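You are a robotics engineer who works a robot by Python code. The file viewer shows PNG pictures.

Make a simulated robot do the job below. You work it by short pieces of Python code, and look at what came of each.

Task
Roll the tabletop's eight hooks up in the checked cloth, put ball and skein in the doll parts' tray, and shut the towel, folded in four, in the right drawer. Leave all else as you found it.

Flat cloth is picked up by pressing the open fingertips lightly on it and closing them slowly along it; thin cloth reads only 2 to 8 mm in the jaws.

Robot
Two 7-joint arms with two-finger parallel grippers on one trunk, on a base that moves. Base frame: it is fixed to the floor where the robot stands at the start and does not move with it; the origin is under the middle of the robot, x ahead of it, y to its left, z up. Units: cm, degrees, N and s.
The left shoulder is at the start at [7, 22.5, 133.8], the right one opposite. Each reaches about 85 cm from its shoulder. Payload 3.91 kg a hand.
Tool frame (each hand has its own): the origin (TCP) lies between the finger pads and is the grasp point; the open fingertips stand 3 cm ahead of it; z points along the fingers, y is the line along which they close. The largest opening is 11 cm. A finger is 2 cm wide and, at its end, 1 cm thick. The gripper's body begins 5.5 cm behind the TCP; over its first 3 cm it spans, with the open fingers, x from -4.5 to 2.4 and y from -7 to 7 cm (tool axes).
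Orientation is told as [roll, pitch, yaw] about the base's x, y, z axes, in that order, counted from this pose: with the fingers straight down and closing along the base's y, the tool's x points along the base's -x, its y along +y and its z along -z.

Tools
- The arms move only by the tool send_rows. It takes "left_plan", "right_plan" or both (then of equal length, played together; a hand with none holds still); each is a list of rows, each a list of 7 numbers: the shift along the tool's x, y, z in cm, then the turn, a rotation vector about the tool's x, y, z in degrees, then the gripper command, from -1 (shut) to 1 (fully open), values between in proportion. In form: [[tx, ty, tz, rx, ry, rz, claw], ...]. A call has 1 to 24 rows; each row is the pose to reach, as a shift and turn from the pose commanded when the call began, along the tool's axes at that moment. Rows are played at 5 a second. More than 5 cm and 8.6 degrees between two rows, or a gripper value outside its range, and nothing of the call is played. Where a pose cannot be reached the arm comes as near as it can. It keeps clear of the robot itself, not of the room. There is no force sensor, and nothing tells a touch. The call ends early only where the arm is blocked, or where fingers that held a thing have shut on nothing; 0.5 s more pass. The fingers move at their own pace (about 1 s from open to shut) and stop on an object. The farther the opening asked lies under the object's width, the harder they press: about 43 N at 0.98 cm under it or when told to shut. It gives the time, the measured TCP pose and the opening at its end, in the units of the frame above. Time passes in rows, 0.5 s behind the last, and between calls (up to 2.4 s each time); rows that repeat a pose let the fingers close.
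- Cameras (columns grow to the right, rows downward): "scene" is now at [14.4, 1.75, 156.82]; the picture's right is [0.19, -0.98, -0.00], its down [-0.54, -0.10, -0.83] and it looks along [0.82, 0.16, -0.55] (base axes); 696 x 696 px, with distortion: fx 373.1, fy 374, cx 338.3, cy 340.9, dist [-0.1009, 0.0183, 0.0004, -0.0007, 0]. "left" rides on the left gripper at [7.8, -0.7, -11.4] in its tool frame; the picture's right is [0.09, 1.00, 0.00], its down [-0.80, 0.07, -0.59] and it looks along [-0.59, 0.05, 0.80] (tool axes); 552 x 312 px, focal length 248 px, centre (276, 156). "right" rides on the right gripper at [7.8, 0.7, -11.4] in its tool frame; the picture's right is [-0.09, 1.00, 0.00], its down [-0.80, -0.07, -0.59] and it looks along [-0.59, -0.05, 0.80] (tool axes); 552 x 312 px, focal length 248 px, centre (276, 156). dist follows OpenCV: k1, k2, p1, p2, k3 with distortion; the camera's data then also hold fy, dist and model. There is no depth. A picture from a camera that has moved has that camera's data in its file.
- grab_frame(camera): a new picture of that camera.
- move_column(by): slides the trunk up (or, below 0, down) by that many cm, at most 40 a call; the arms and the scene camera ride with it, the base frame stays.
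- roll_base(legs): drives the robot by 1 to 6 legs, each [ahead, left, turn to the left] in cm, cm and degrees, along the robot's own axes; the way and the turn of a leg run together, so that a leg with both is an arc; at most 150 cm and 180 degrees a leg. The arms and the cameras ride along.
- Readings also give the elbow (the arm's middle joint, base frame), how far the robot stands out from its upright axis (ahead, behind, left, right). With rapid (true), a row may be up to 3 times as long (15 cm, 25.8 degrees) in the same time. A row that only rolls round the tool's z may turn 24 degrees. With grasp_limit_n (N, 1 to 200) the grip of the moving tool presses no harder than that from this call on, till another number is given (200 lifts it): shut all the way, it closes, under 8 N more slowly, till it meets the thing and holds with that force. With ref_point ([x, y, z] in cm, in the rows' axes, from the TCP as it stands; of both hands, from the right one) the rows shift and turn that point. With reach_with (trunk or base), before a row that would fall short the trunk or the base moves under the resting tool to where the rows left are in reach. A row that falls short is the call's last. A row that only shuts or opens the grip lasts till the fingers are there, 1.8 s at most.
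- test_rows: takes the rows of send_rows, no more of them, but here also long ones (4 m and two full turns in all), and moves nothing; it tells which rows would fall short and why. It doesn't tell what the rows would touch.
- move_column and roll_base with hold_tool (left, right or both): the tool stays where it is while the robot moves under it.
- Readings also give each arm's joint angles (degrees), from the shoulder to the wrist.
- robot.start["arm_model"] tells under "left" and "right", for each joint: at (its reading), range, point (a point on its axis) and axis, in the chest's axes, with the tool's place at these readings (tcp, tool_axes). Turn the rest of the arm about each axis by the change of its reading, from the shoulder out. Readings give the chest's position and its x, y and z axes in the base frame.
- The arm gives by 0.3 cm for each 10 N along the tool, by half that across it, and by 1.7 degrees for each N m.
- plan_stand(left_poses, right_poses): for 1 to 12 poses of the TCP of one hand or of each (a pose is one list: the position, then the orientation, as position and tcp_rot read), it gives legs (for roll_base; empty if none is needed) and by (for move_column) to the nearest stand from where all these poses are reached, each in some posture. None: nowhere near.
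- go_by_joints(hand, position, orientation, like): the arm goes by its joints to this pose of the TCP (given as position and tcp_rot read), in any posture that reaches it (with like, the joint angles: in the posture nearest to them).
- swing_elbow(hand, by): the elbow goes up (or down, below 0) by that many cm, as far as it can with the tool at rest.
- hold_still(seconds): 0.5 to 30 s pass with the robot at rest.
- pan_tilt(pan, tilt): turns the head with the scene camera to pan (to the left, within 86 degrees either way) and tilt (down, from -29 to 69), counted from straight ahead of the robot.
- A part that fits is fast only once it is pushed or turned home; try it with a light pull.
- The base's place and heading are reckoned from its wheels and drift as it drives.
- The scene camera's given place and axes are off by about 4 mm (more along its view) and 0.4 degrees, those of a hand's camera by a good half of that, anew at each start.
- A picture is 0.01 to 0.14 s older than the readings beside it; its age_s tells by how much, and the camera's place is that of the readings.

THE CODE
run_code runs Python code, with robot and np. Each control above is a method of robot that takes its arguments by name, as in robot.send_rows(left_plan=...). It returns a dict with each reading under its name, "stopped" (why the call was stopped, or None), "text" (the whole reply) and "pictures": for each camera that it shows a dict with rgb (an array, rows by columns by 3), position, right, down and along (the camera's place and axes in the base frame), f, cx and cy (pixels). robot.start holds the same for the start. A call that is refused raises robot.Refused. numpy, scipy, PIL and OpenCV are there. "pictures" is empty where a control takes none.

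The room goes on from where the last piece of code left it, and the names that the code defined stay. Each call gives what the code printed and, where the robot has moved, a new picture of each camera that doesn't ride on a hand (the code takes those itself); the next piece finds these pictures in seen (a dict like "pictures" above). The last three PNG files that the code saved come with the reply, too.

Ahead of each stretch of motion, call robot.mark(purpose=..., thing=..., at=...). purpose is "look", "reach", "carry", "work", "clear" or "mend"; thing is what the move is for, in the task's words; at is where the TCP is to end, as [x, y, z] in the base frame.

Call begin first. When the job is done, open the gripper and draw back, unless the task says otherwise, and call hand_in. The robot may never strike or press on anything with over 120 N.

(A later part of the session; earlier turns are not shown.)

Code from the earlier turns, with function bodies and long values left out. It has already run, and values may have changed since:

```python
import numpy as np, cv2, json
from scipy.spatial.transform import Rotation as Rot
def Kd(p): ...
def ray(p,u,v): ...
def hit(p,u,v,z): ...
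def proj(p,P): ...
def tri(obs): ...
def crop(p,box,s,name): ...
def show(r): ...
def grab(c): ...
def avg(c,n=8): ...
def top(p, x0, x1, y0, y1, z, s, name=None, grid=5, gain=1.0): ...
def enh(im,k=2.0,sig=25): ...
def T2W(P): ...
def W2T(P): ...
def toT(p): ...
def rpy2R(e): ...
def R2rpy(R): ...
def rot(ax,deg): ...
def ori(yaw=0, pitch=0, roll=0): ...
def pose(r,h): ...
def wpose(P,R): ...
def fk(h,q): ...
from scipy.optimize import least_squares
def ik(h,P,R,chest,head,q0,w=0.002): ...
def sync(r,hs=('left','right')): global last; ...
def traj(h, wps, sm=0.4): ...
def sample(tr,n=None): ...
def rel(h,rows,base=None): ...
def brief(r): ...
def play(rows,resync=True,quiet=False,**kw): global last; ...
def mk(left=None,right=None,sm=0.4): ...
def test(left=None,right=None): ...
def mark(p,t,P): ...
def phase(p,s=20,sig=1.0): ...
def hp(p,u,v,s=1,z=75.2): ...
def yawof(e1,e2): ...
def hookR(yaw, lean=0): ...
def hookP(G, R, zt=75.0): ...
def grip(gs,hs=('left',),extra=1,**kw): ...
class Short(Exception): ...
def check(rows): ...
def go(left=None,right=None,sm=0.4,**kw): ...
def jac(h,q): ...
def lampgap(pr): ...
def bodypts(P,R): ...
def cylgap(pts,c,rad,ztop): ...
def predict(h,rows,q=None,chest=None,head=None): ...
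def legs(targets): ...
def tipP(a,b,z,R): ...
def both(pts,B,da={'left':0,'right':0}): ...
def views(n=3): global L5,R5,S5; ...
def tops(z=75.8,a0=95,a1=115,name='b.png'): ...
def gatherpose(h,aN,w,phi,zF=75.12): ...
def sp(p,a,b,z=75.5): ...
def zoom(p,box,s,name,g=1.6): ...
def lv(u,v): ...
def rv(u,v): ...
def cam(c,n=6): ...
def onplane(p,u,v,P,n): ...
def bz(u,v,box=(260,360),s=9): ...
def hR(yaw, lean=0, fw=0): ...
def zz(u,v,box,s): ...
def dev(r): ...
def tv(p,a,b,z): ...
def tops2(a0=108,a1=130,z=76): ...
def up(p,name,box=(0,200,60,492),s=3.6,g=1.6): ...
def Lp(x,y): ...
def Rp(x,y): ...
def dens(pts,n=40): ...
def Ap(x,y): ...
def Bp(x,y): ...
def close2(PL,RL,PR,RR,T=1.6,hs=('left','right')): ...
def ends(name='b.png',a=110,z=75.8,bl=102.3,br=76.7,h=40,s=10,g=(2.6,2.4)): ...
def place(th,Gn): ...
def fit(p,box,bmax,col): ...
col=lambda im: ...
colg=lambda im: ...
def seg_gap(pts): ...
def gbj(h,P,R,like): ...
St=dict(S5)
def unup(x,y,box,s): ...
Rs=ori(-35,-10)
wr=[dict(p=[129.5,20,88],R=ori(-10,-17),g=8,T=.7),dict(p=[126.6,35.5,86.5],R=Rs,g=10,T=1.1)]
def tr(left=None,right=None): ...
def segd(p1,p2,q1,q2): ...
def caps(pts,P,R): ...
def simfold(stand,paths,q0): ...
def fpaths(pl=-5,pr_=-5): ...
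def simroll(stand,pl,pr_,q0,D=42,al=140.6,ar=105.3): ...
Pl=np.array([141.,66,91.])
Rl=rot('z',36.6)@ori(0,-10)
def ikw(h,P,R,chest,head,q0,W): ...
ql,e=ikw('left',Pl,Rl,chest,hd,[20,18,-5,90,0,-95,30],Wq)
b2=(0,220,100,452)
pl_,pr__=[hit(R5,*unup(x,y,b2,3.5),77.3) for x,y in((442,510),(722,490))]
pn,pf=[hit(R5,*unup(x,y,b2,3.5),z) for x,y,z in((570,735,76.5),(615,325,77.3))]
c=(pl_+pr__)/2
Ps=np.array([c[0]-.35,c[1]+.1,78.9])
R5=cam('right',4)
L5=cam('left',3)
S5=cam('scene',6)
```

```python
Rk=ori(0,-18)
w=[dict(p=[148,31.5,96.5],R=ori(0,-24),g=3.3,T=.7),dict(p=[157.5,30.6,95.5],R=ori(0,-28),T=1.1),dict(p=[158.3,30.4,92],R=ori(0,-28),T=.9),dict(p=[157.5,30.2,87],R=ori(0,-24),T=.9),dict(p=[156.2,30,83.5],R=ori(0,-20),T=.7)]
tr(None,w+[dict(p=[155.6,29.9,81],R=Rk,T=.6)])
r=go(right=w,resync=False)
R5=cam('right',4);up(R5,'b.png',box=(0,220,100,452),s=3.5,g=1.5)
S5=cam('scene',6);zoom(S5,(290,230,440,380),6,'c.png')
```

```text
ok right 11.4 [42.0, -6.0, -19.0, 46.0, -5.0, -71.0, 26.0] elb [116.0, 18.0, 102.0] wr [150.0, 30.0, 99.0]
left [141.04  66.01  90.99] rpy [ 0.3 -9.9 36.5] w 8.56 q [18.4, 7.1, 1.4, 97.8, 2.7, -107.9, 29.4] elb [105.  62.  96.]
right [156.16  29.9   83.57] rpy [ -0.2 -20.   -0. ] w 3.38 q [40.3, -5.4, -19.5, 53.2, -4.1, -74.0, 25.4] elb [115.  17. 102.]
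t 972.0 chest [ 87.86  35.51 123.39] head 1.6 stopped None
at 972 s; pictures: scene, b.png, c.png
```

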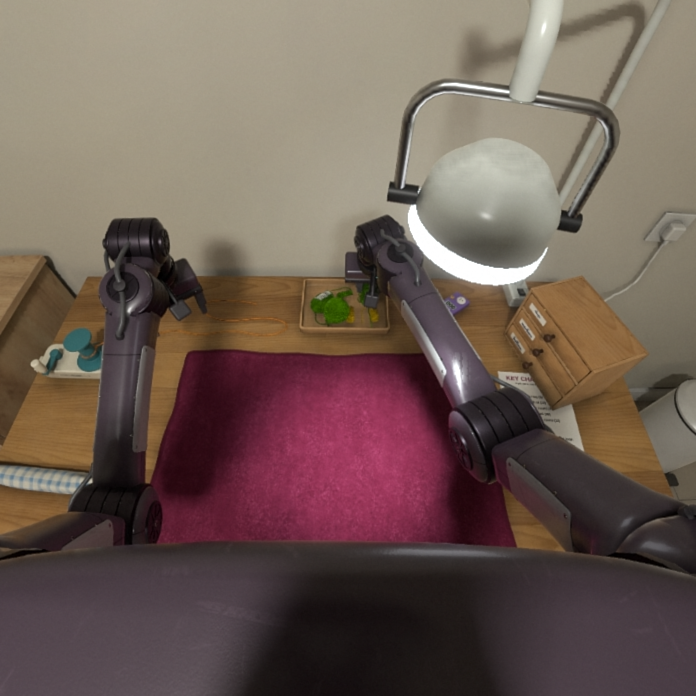

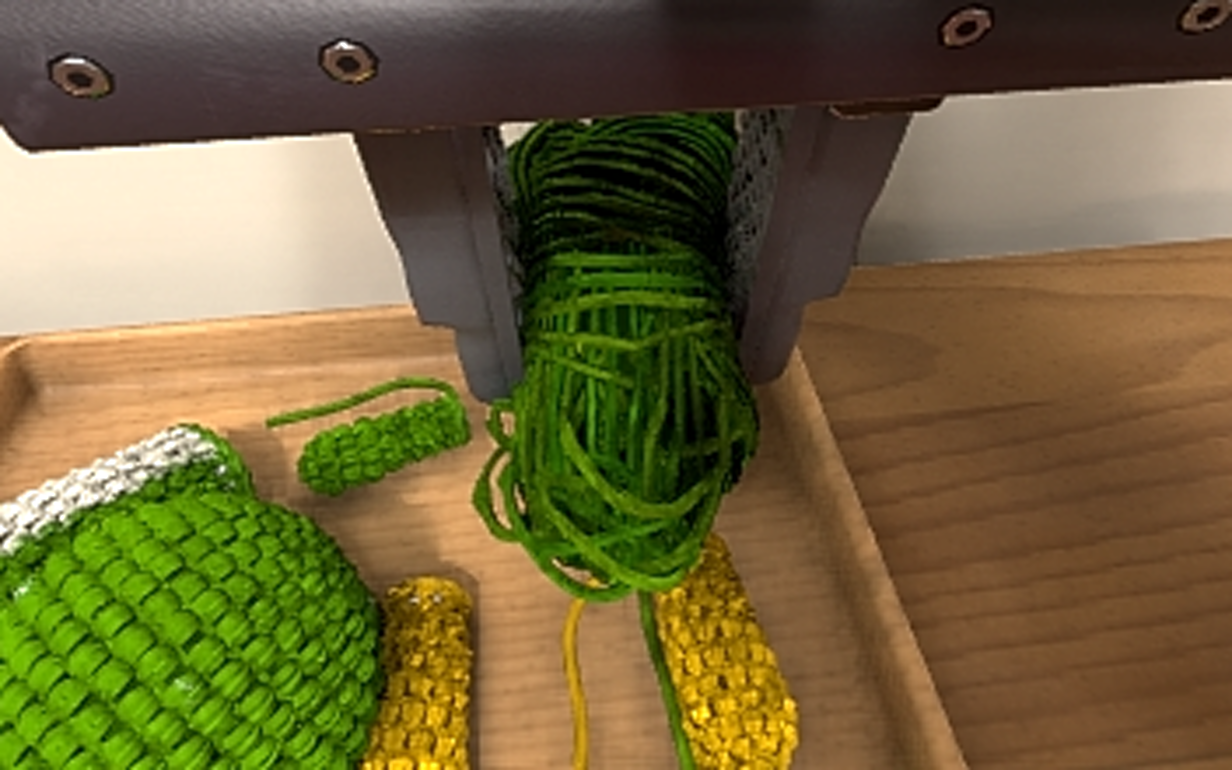

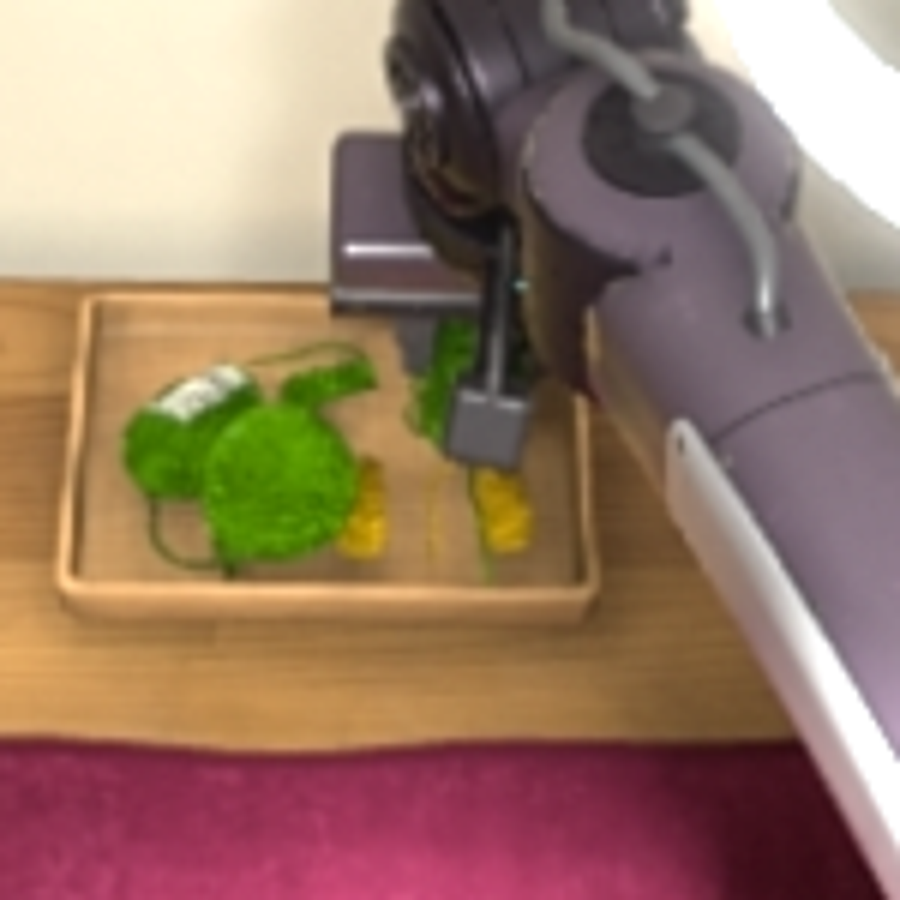

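```python
Pk=np.array([155.7,30.3,81.2])
r=go(right=[dict(p=Pk,R=Rk,g=3.3,T=.7)],resync=False,quiet=True)
mark('clear','skein',[153,33,89])
r=go(right=[dict(p=Pk,R=Rk,g=5.,T=.7),dict(p=Pk+[0,0,.1],R=Rk,g=7.2,T=1.0),dict(p=Pk+[0,0,.5],R=Rk,g=7.7,T=.5),dict(p=[154.6,30.3,85.5],R=Rk,g=7.7,T=.8),dict(p=[153.5,33.5,88.5],R=ori(0,-18),g=7.7,T=.6)],resync=False)
R5=cam('right',4);up(R5,'b.png',box=(0,220,100,452),s=3.5,g=1.5)
top(R5,146,167,22,48,77.5,40,'c.png',grid=2,gain=1.5)
```

```text
left [141.04  66.02  90.98] rpy [ 0.3 -9.9 36.5] w 8.56 q [18.4, 7.2, 1.4, 97.8, 2.7, -107.9, 29.4] elb [105.  62.  96.]
right [153.43  33.39  88.52] rpy [ -0.1 -17.9   0. ] w 7.72 q [38.8, -7.7, -21.5, 63.1, -3.0, -85.3, 27.1] elb [115.  18. 102.]
t 978.5 chest [ 87.84  35.52 123.39] head 1.6 stopped None
at 979 s; pictures: scene, b.png, c.png
```

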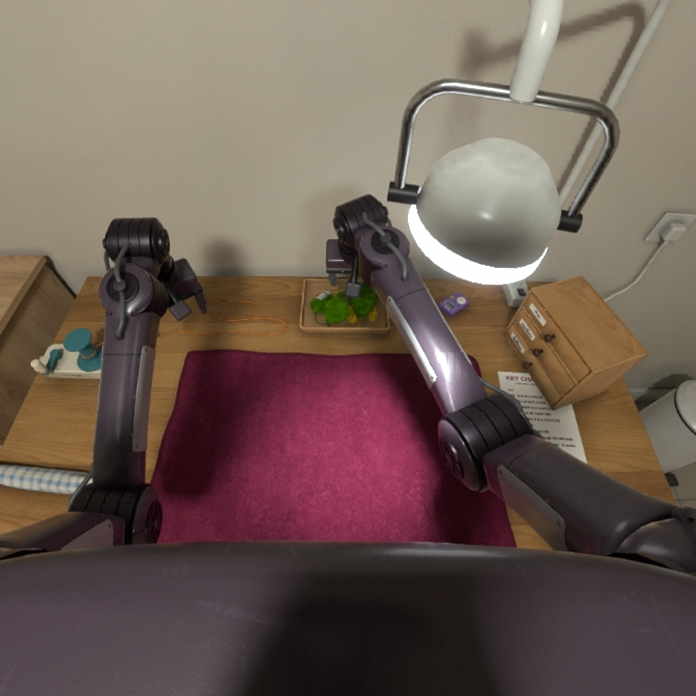

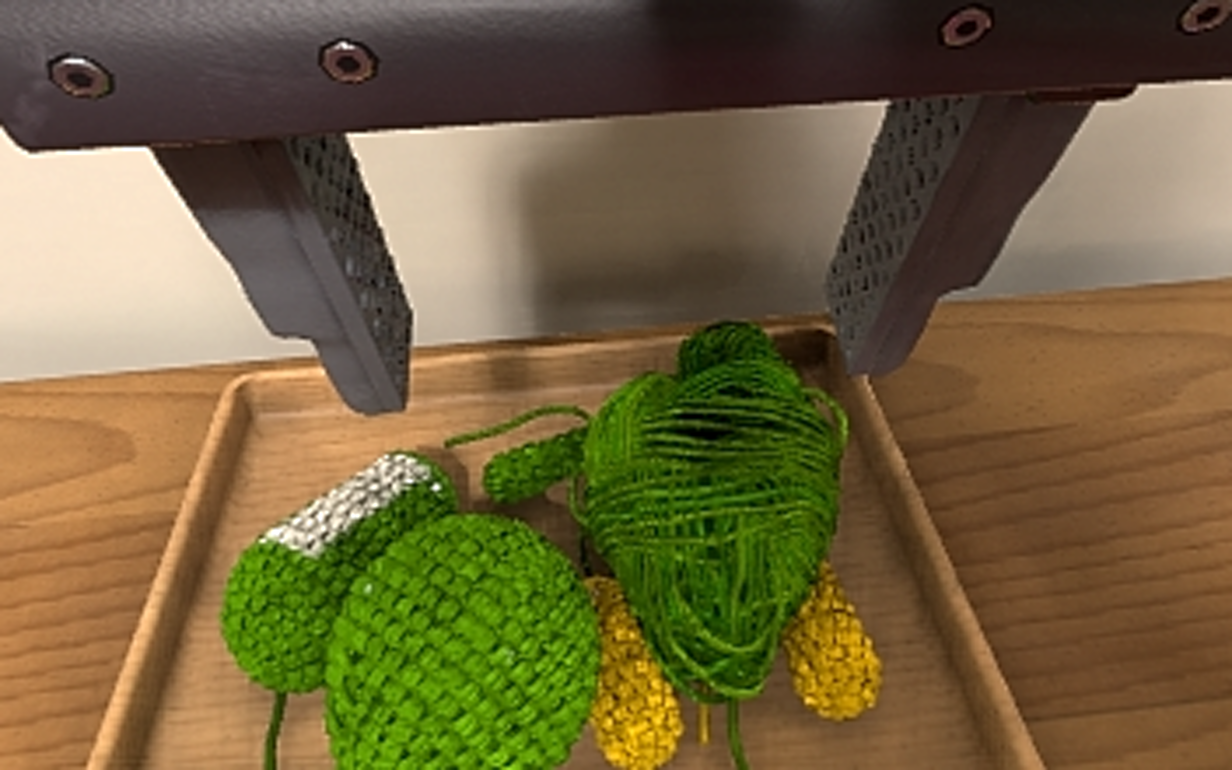

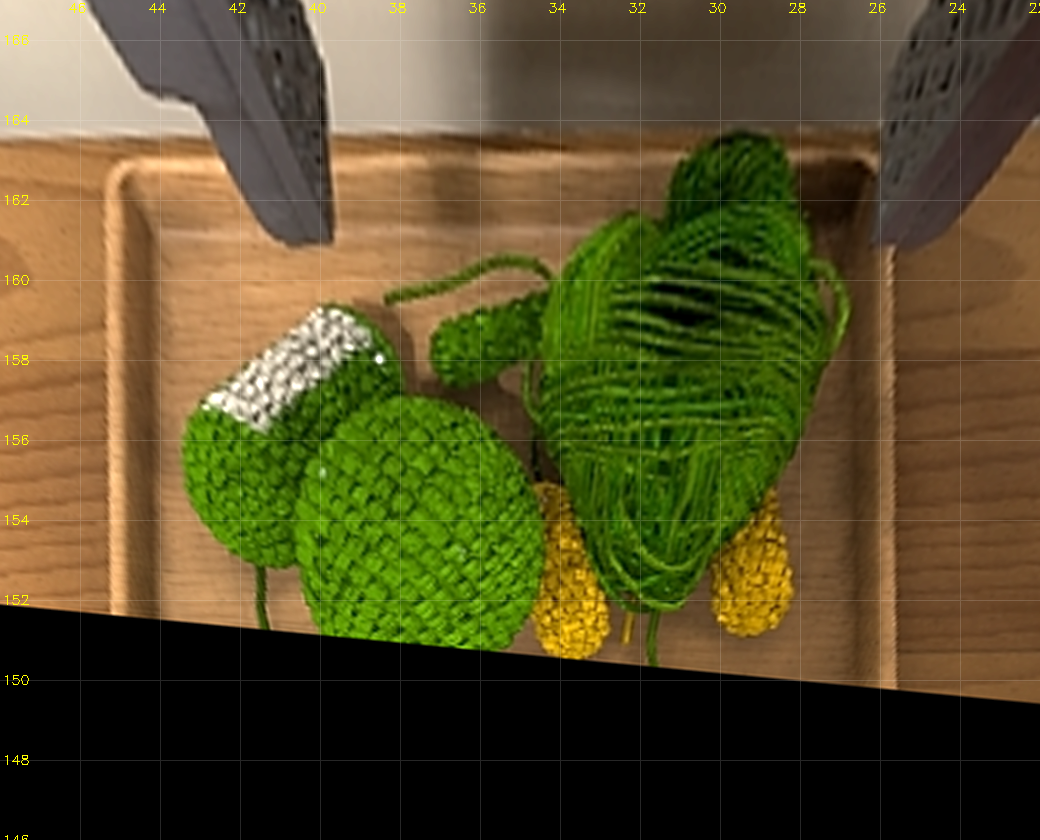

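```python
Rk5=R5
S5=cam('scene',8)
b3=(55,125,290,400)
up(R5,'a.png',box=b3,s=11.,g=1.6);zoom(S5,(305,282,350,327),22,'b.png',g=1.6);zoom(St,(305,282,350,327),22,'c.png',g=1.6)
print(R5['position'],S5['position'],St['position'])
```

```text
[142.66  34.44  96.98] [ 99.45  35.12 143.3 ] [ 99.22  34.91 143.36]
at 979 s; pictures: a.png, b.png, c.png
```

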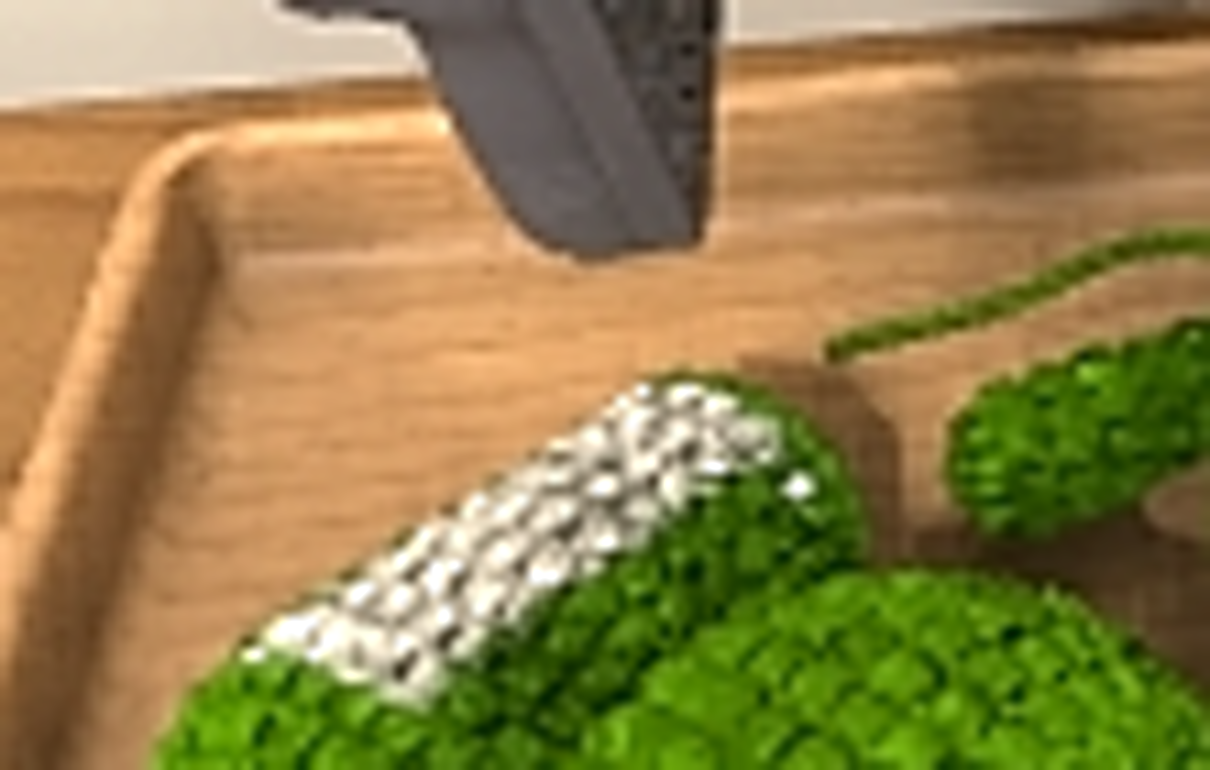

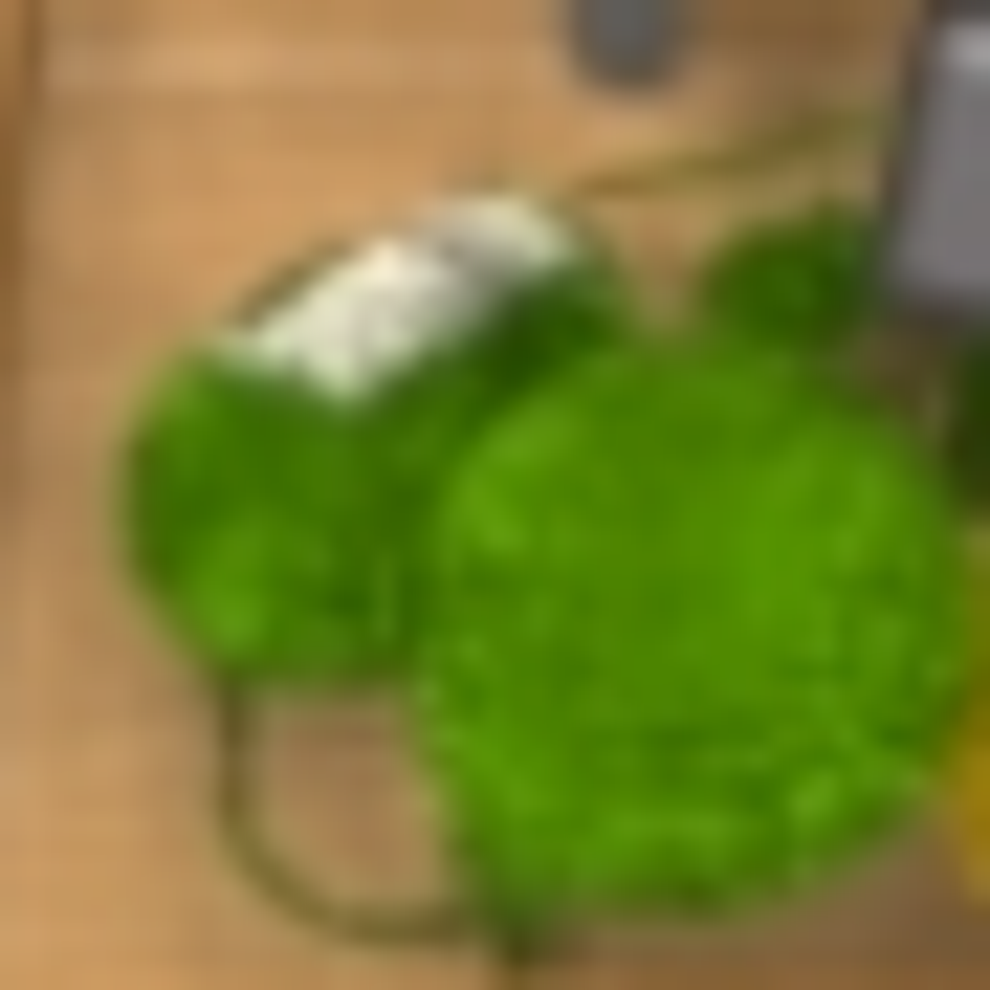

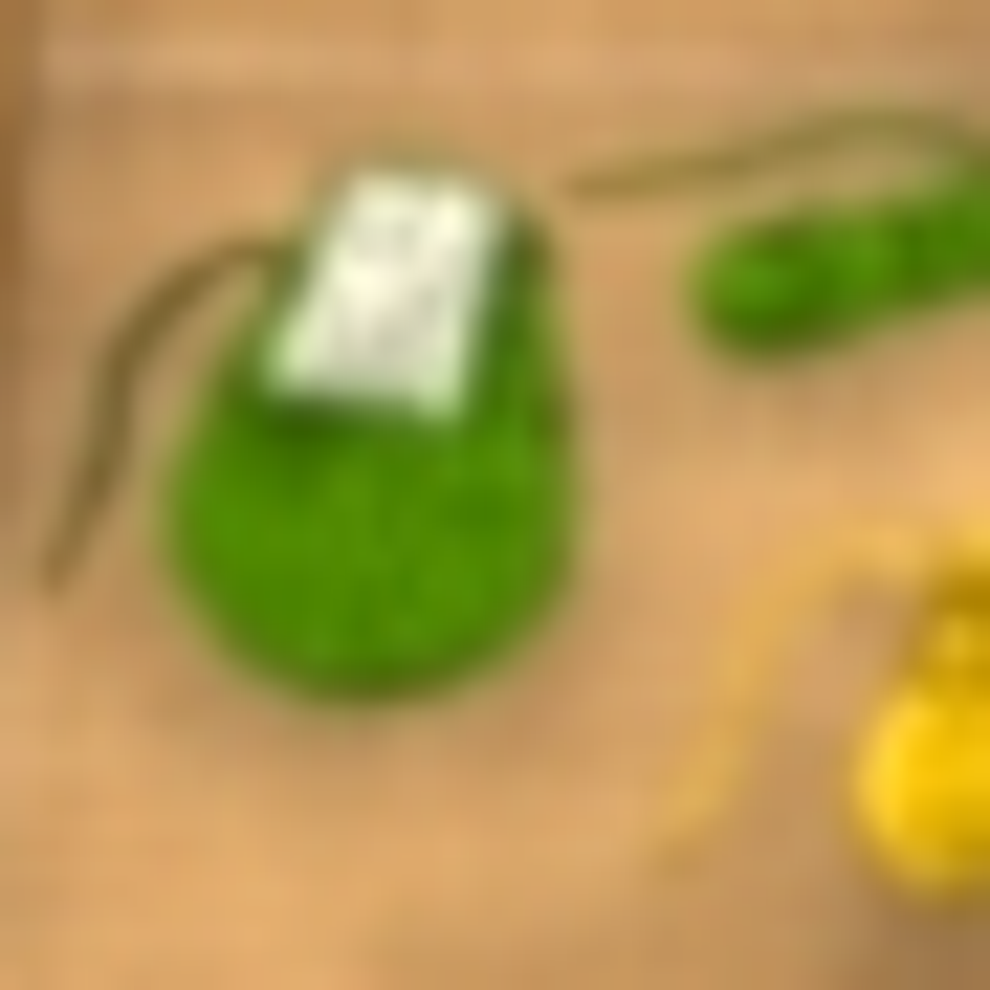

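```python
def uz(x,y): return 305+(x+.5)/22-.5,282+(y+.5)/22-.5
def bodypts(par,shape):
    a,b,psi,rho=par;tilt=12
    R=rot('z',psi)@rot('y',tilt)@rot('x',-rho)
    s0,s1,ph,r0,r1,ph1=shape
    L=[[0,0,0]]+[[s,r*np.sin(np.radians(p)),r*np.cos(np.radians(p))] for s,r,p in((s0,r0,ph),(s0,r0,-ph),(s1,r1,-ph1),(s1,r1,ph1))]
    return np.array(L)@R.T+[a,b,77.5]
o0=[uz(*p) for p in((372,510),(262,392),(465,420),(508,188),(345,165))]
o1=[uz(*p) for p in((325,495),(205,348),(348,412),(580,250),(455,190))]
o2=[unup(*p,b3,11.) for p in((240,655),(410,708),(785,445),(660,375))]
def f(x):
    sh=[x[0],x[1],x[2],2.05,1.35,x[3]]
    A=bodypts(x[4:8],sh);B=bodypts(x[8:12],sh)
    return np.r_[(proj(St,A)-o0).ravel(),(proj(S5,B)-o1).ravel(),(proj(R5,B[1:]+x[12:15])-o2).ravel()*.4,x[12:15]*1.,x[7]*.02]
s=least_squares(f,[0,3.5,28,35,155,40.4,-7,0,155,41,-35,18,0,0,0]);print(s.x.round(1),np.abs(s.fun).max().round(2))
x=s.x;Ra=rot('z',x[6])@rot('y',12)@rot('x',-x[7]);Rb_=rot('z',x[10])@rot('y',12)@rot('x',-x[11]);print('total turn',np.degrees(np.linalg.norm(Rot.from_matrix(Rb_@Ra.T).as_rotvec())))
print('neck end now',np.array([x[8],x[9],77.5])+Rb_@[x[1],0,0]+x[12:15],'orig',np.array([x[4],x[5],77.5])+Ra@[x[1],0,0]+x[12:15])
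for pit in(-20,-25,-30):
    Rn=ori(-10,pit);tr(None,[dict(p=tipP(156,40.,84,Rn),R=Rn,g=5.4,T=.8),dict(p=tipP(158,40.1,77.2,Rn),R=Rn,T=1.),dict(p=tipP(158,40.1,76.5,Rn),R=Rn,T=.4)])
```

```text
[ -0.6   4.1  27.6  36.8 155.1  40.4  -4.8  -2.4 155.2  41.1 -30.5   6.8   0.3   0.3  -0.4] 0.79
total turn 25.362484969764864
neck end now [158.92  39.29  76.26] orig [159.39  40.31  76.26]
right hand would fall short: row 10, 11, 12, 13 (row 10: the arm is stretched; short by 1.1 cm and 0.0 degrees; the last pose is in reach with the trunk moved by -10.0 cm; with reach_with the robot looks for a place from which the rows are in reach) right 4.1 [61.0, -21.0, -23.0, 7.0, 0.0, -52.0, 42.0] elb [120.0, 25.0, 112.0] wr [150.0, 40.0, 97.0]
ok right 6.8 [54.0, -19.0, -27.0, 17.0, 4.0, -52.0, 41.0] elb [119.0, 25.0, 109.0] wr [149.0, 40.0, 96.0]
ok right 9.5 [47.0, -16.0, -33.0, 29.0, 7.0, -52.0, 42.0] elb [117.0, 23.0, 105.0] wr [147.0, 40.0, 96.0]
at 979 s; pictures: scene
```

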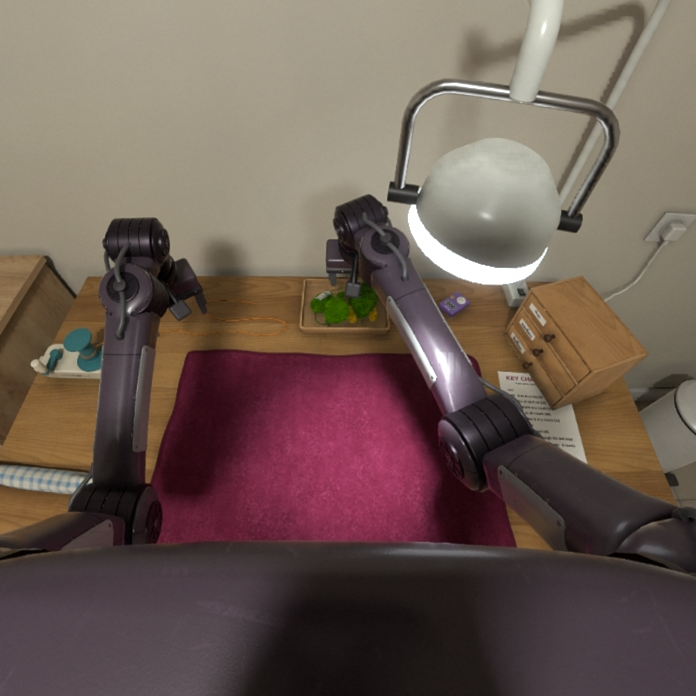

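```python
Rn=ori(-8,-28)
Pn=tipP(158.3,40.0,77.35,Rn)
mark('mend','doll body in the tray',Pn)
r=go(right=[dict(p=tipP(156.8,39.7,84,Rn),R=Rn,g=5.4,T=.8),dict(p=tipP(158.0,40.0,80.2,Rn),R=Rn,g=5.4,T=.7)],resync=False)
R5=cam('right',4);up(R5,'b.png',box=(0,220,100,452),s=3.5,g=1.7)
top(R5,152,165,33,47,77.0,60,'c.png',grid=1,gain=1.8)
```

```text
left [141.04  66.03  90.98] rpy [ 0.3 -9.9 36.5] w 8.56 q [18.4, 7.2, 1.4, 97.8, 2.7, -107.9, 29.4] elb [105.  62.  96.]
right [156.61  40.    82.94] rpy [  4.1 -27.9  -8.9] w 5.36 q [45.1, -13.8, -31.7, 40.6, 6.7, -62.3, 37.5] elb [116.  22. 104.]
t 980.8 chest [ 87.86  35.56 123.39] head 1.6 stopped None
at 981 s; pictures: scene, b.png, c.png
```

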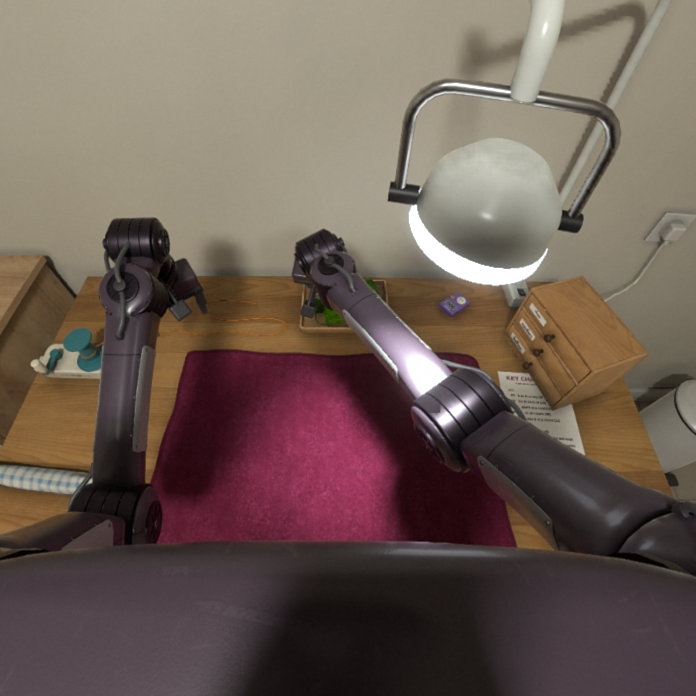

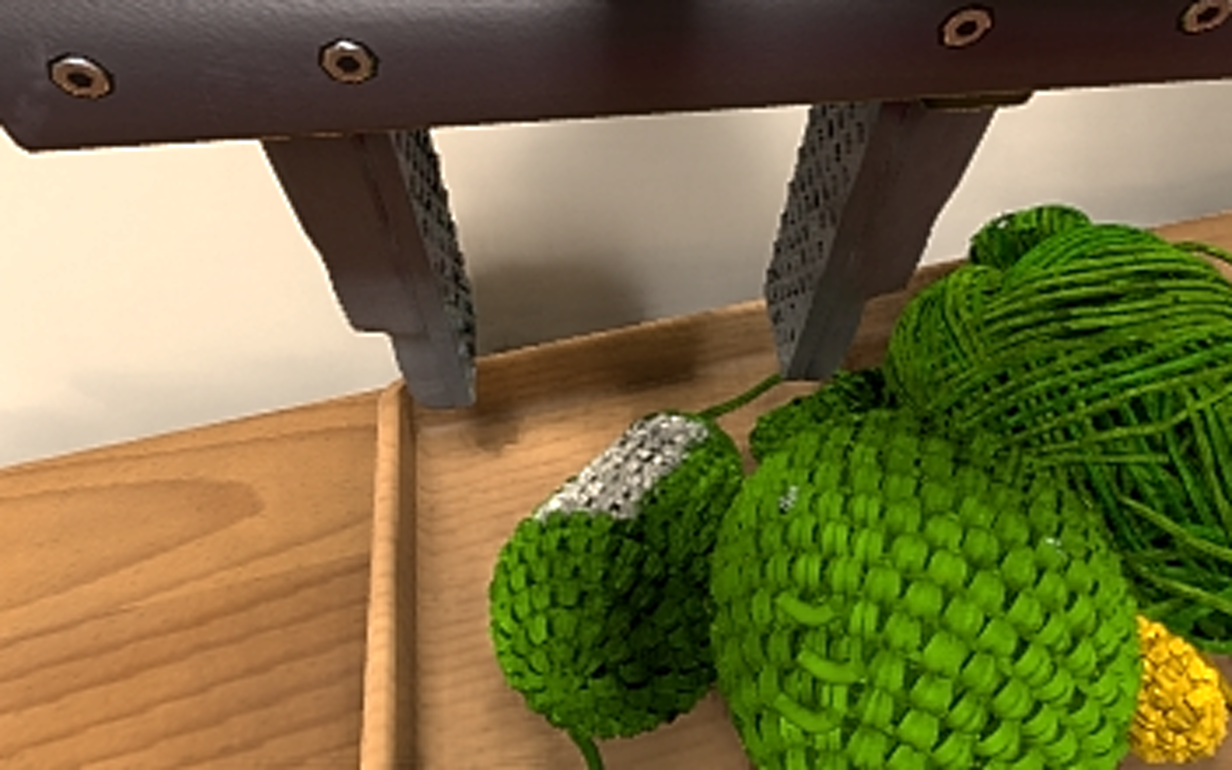

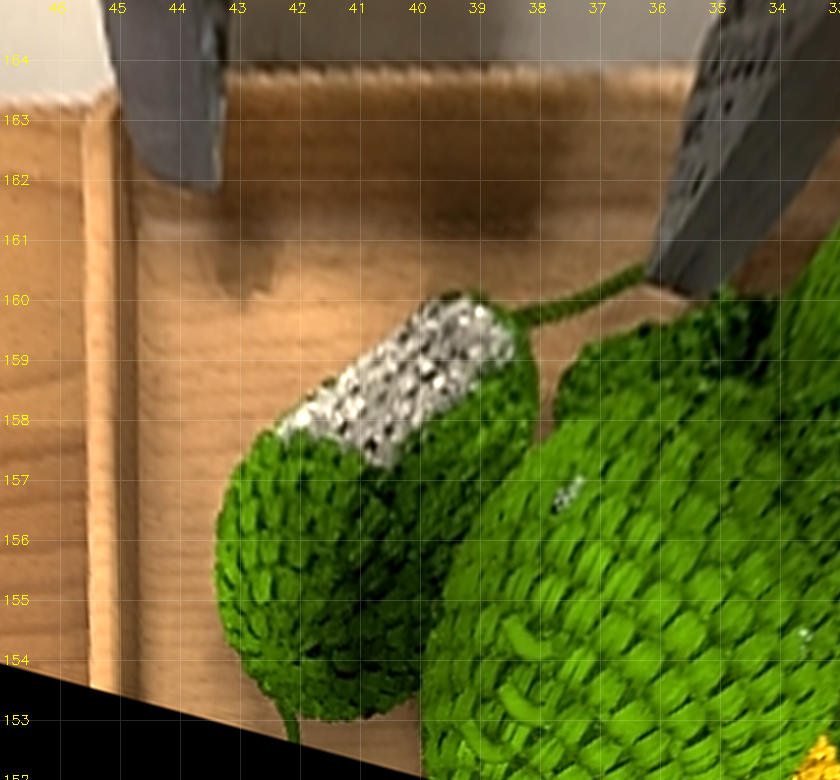

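```python
r=go(right=[dict(p=tipP(158.5,40.05,77.5,Rn),R=Rn,g=5.4,T=.7),dict(p=tipP(158.6,40.3,77.3,Rn),R=Rn,g=4.4,T=.6),dict(p=tipP(158.6,40.65,76.9,Rn),R=Rn,g=3.0,T=.8),dict(p=tipP(158.6,40.7,76.85,Rn),R=Rn,g=3.0,T=.4)],resync=False)
R5=cam('right',4);up(R5,'b.png',box=(0,220,100,452),s=3.5,g=1.9)
top(R5,152,165,33,47,77.0,60,'c.png',grid=1,gain=1.9)
```

```text
left [141.04  66.01  90.99] rpy [ 0.3 -9.9 36.5] w 8.56 q [18.3, 7.1, 1.4, 97.8, 2.7, -107.9, 29.4] elb [105.  62.  96.]
right [157.07  40.6   79.53] rpy [  4.3 -27.6  -9.1] w 2.98 q [51.1, -16.0, -34.7, 25.1, -0.6, -53.2, 47.6] elb [118.  23. 107.]
t 984.6 chest [ 87.86  35.55 123.46] head 1.6 stopped None
at 985 s; pictures: scene, b.png, c.png
```

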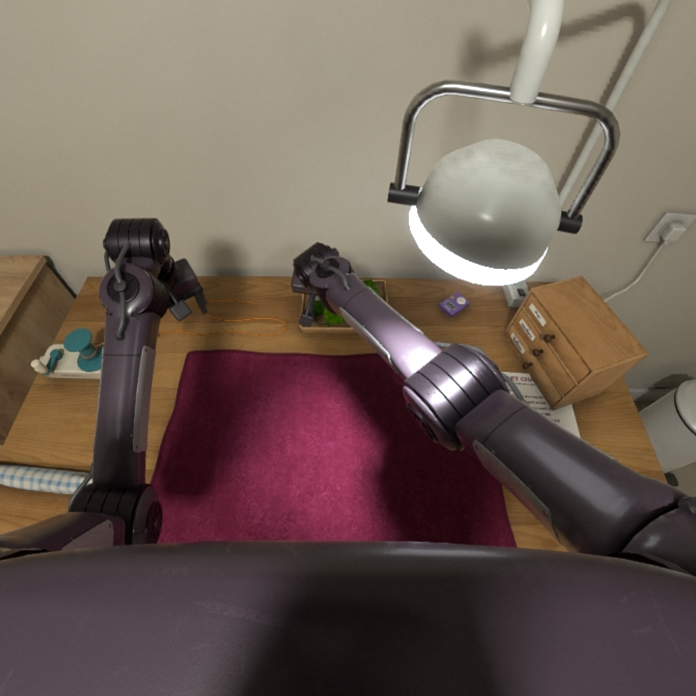

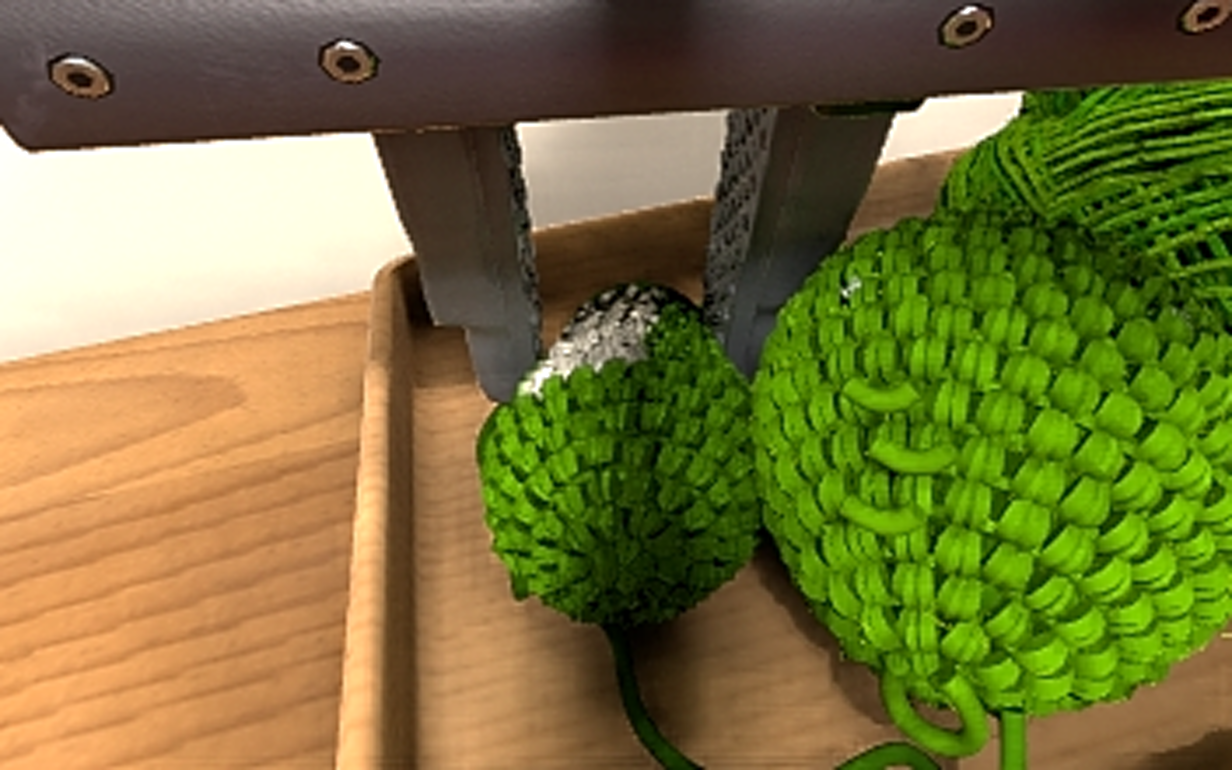

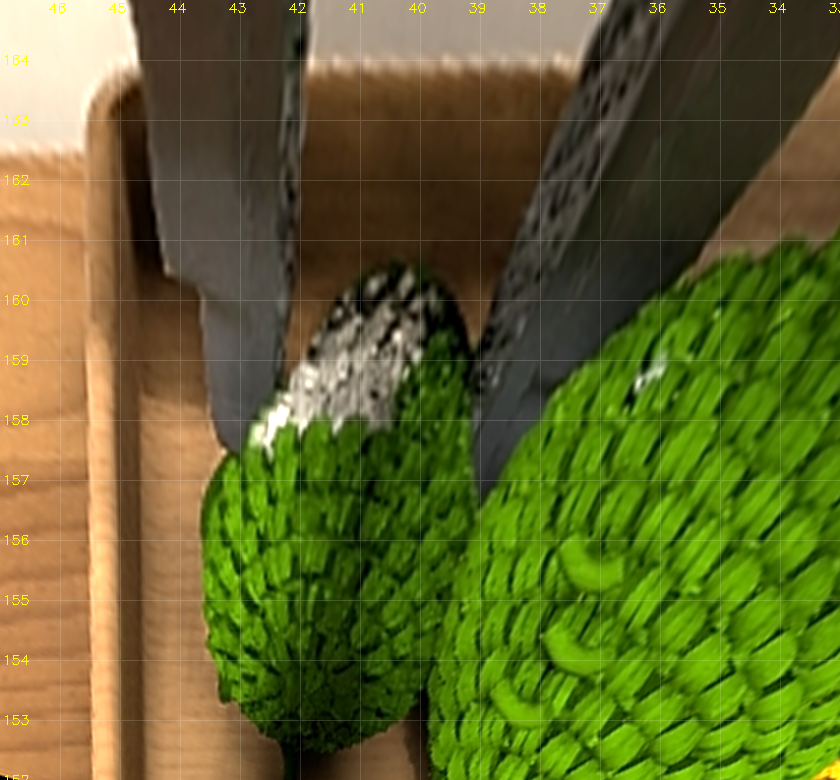

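```python
mark('clear','doll body in the tray',[143,36,89])
r=go(right=[dict(p=tipP(158.6,40.6,77.2,Rn),R=Rn,g=4.6,T=.6),dict(p=tipP(158.2,40.4,80.5,Rn),R=Rn,g=4.8,T=.7),dict(p=[153,39,87.5],R=ori(-4,-24),g=4.8,T=.7),dict(p=[145,37,90],R=ori(4,-20),g=4,T=.7)],resync=False)
R5=cam('right',4);up(R5,'b.png',box=(0,220,100,452),s=3.5,g=1.5)
top(R5,146,167,22,48,77.5,40,'c.png',grid=2,gain=1.5)
```

```text
left [141.04  66.03  90.98] rpy [ 0.3 -9.9 36.5] w 8.56 q [18.4, 7.1, 1.4, 97.6, 2.7, -107.8, 29.4] elb [105.  62.  96.]
right [144.92  36.99  90.03] rpy [ -1.5 -20.    4.2] w 3.97 q [27.3, -4.3, -30.1, 84.6, -11.1, -93.2, 38.9] elb [110.  17.  98.]
t 989.4 chest [ 87.8   35.54 123.46] head 1.6 stopped None
at 989 s; pictures: scene, b.png, c.png
```

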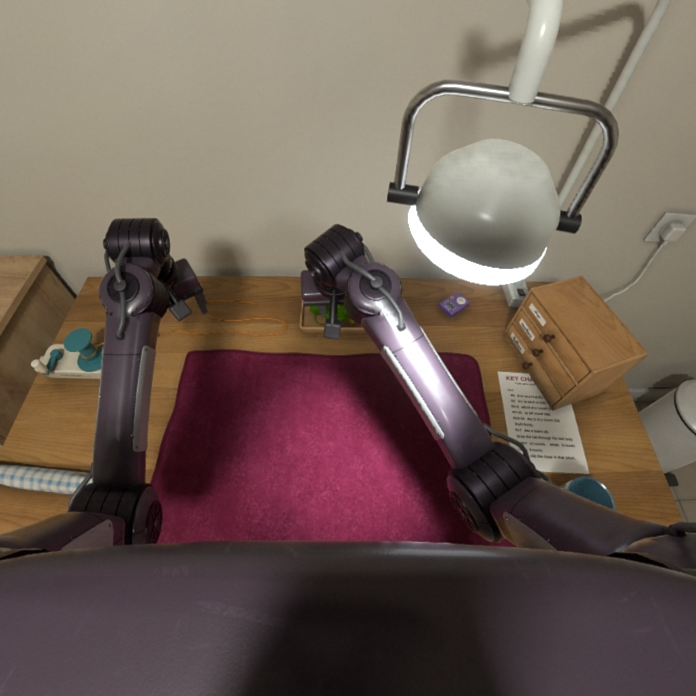

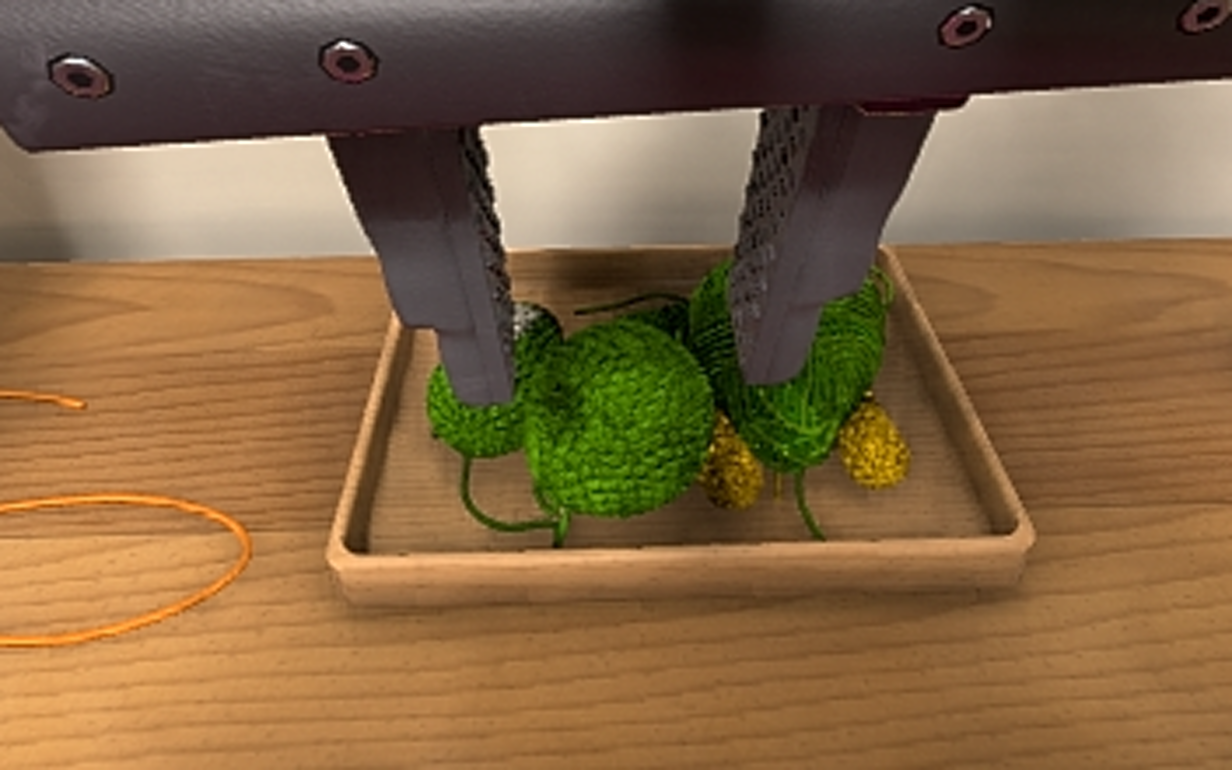

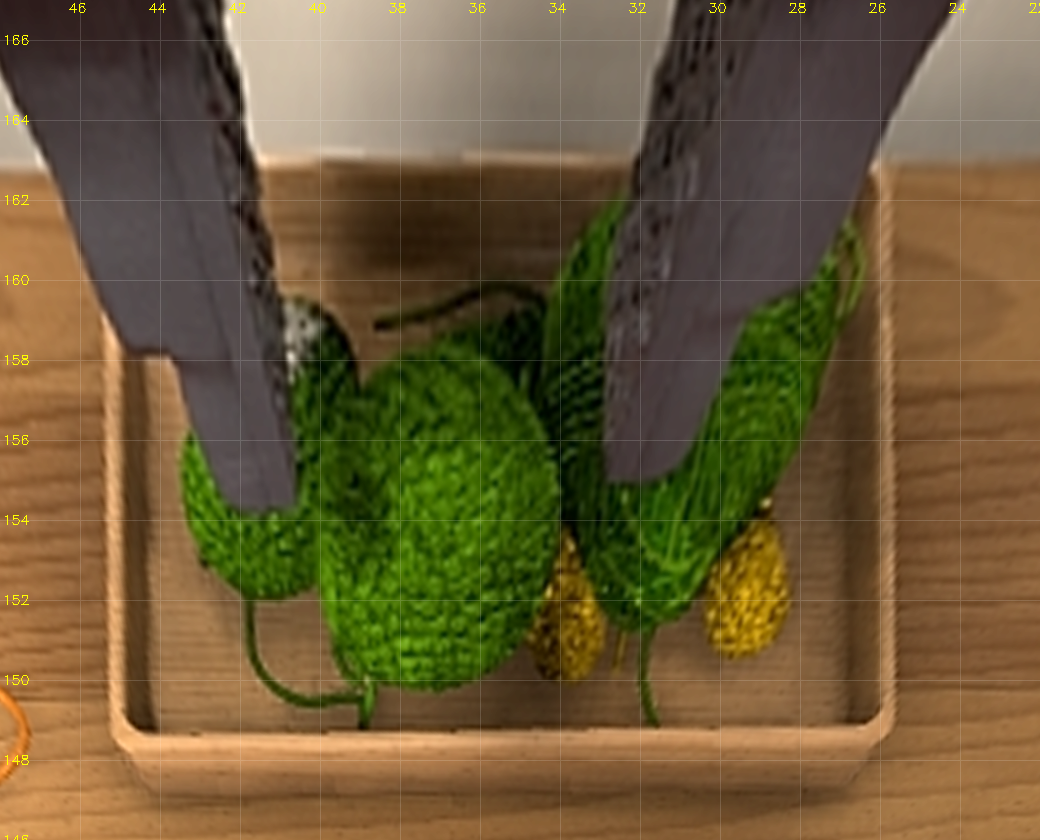

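```python
Rr=rot('z',36.6)@ori(0,-12)
w=[dict(p=[132,39,88],R=rot('z',20)@ori(0,-17),g=3.5,T=.9),dict(p=[119,43,84.5],R=Rr,g=3.2,T=1.0)]
tr(None,w)
w2=[dict(p=[141,66,87],R=Rl,g=3.2,T=1.9)]
tr(w2,w)
```

```text
ok right 14.0 [-3.0, 2.0, -46.0, 112.0, -22.0, -98.0, 33.0] elb [95.0, 14.0, 93.0] wr [116.0, 41.0, 103.0]
ok left 28.2 [16.0, 7.0, 1.0, 93.0, 3.0, -101.0, 30.0] elb [104.0, 62.0, 95.0] wr [138.0, 64.0, 106.0] right 14.0 [-3.0, 2.0, -46.0, 112.0, -22.0, -98.0, 33.0] elb [95.0, 14.0, 93.0] wr [116.0, 41.0, 103.0]
at 989 s; pictures: scene
```

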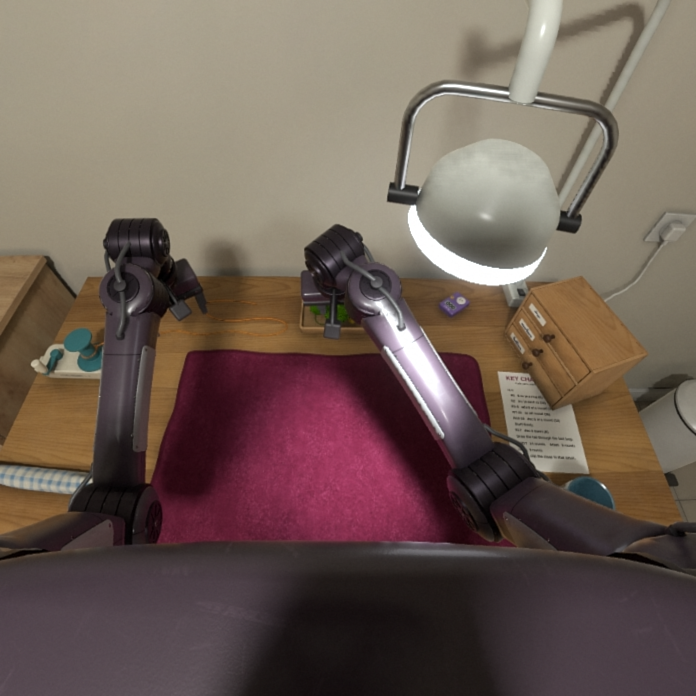

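```python
mark('reach','towel',[105,69,78.2])
r=go(w2,w,resync=False)
S5=cam('scene',8);top(S5,146,167,22,48,77.0,40,'c.png',grid=2,gain=1.5);zoom(S5,(305,282,350,327),22,'b.png',g=1.6)
Sflat=S5;top(S5,98,150,0,78,75.2,16,'a.png',grid=2,gain=1.4)
```

```text
left [140.95  65.97  87.01] rpy [ -0.1 -10.   36.7] w 4.96 q [15.7, 6.6, 1.4, 94.5, 3.1, -101.7, 29.4] elb [104.  62.  95.]
right [118.87  42.98  84.5 ] rpy [  0.2 -12.   36.7] w 3.35 q [-3.8, 1.3, -44.9, 112.9, -26.5, -98.2, 35.4] elb [94. 14. 93.]
t 992.3 chest [ 87.64  35.53 123.37] head 1.6 stopped None
at 993 s; pictures: scene, c.png, b.png, a.png
```

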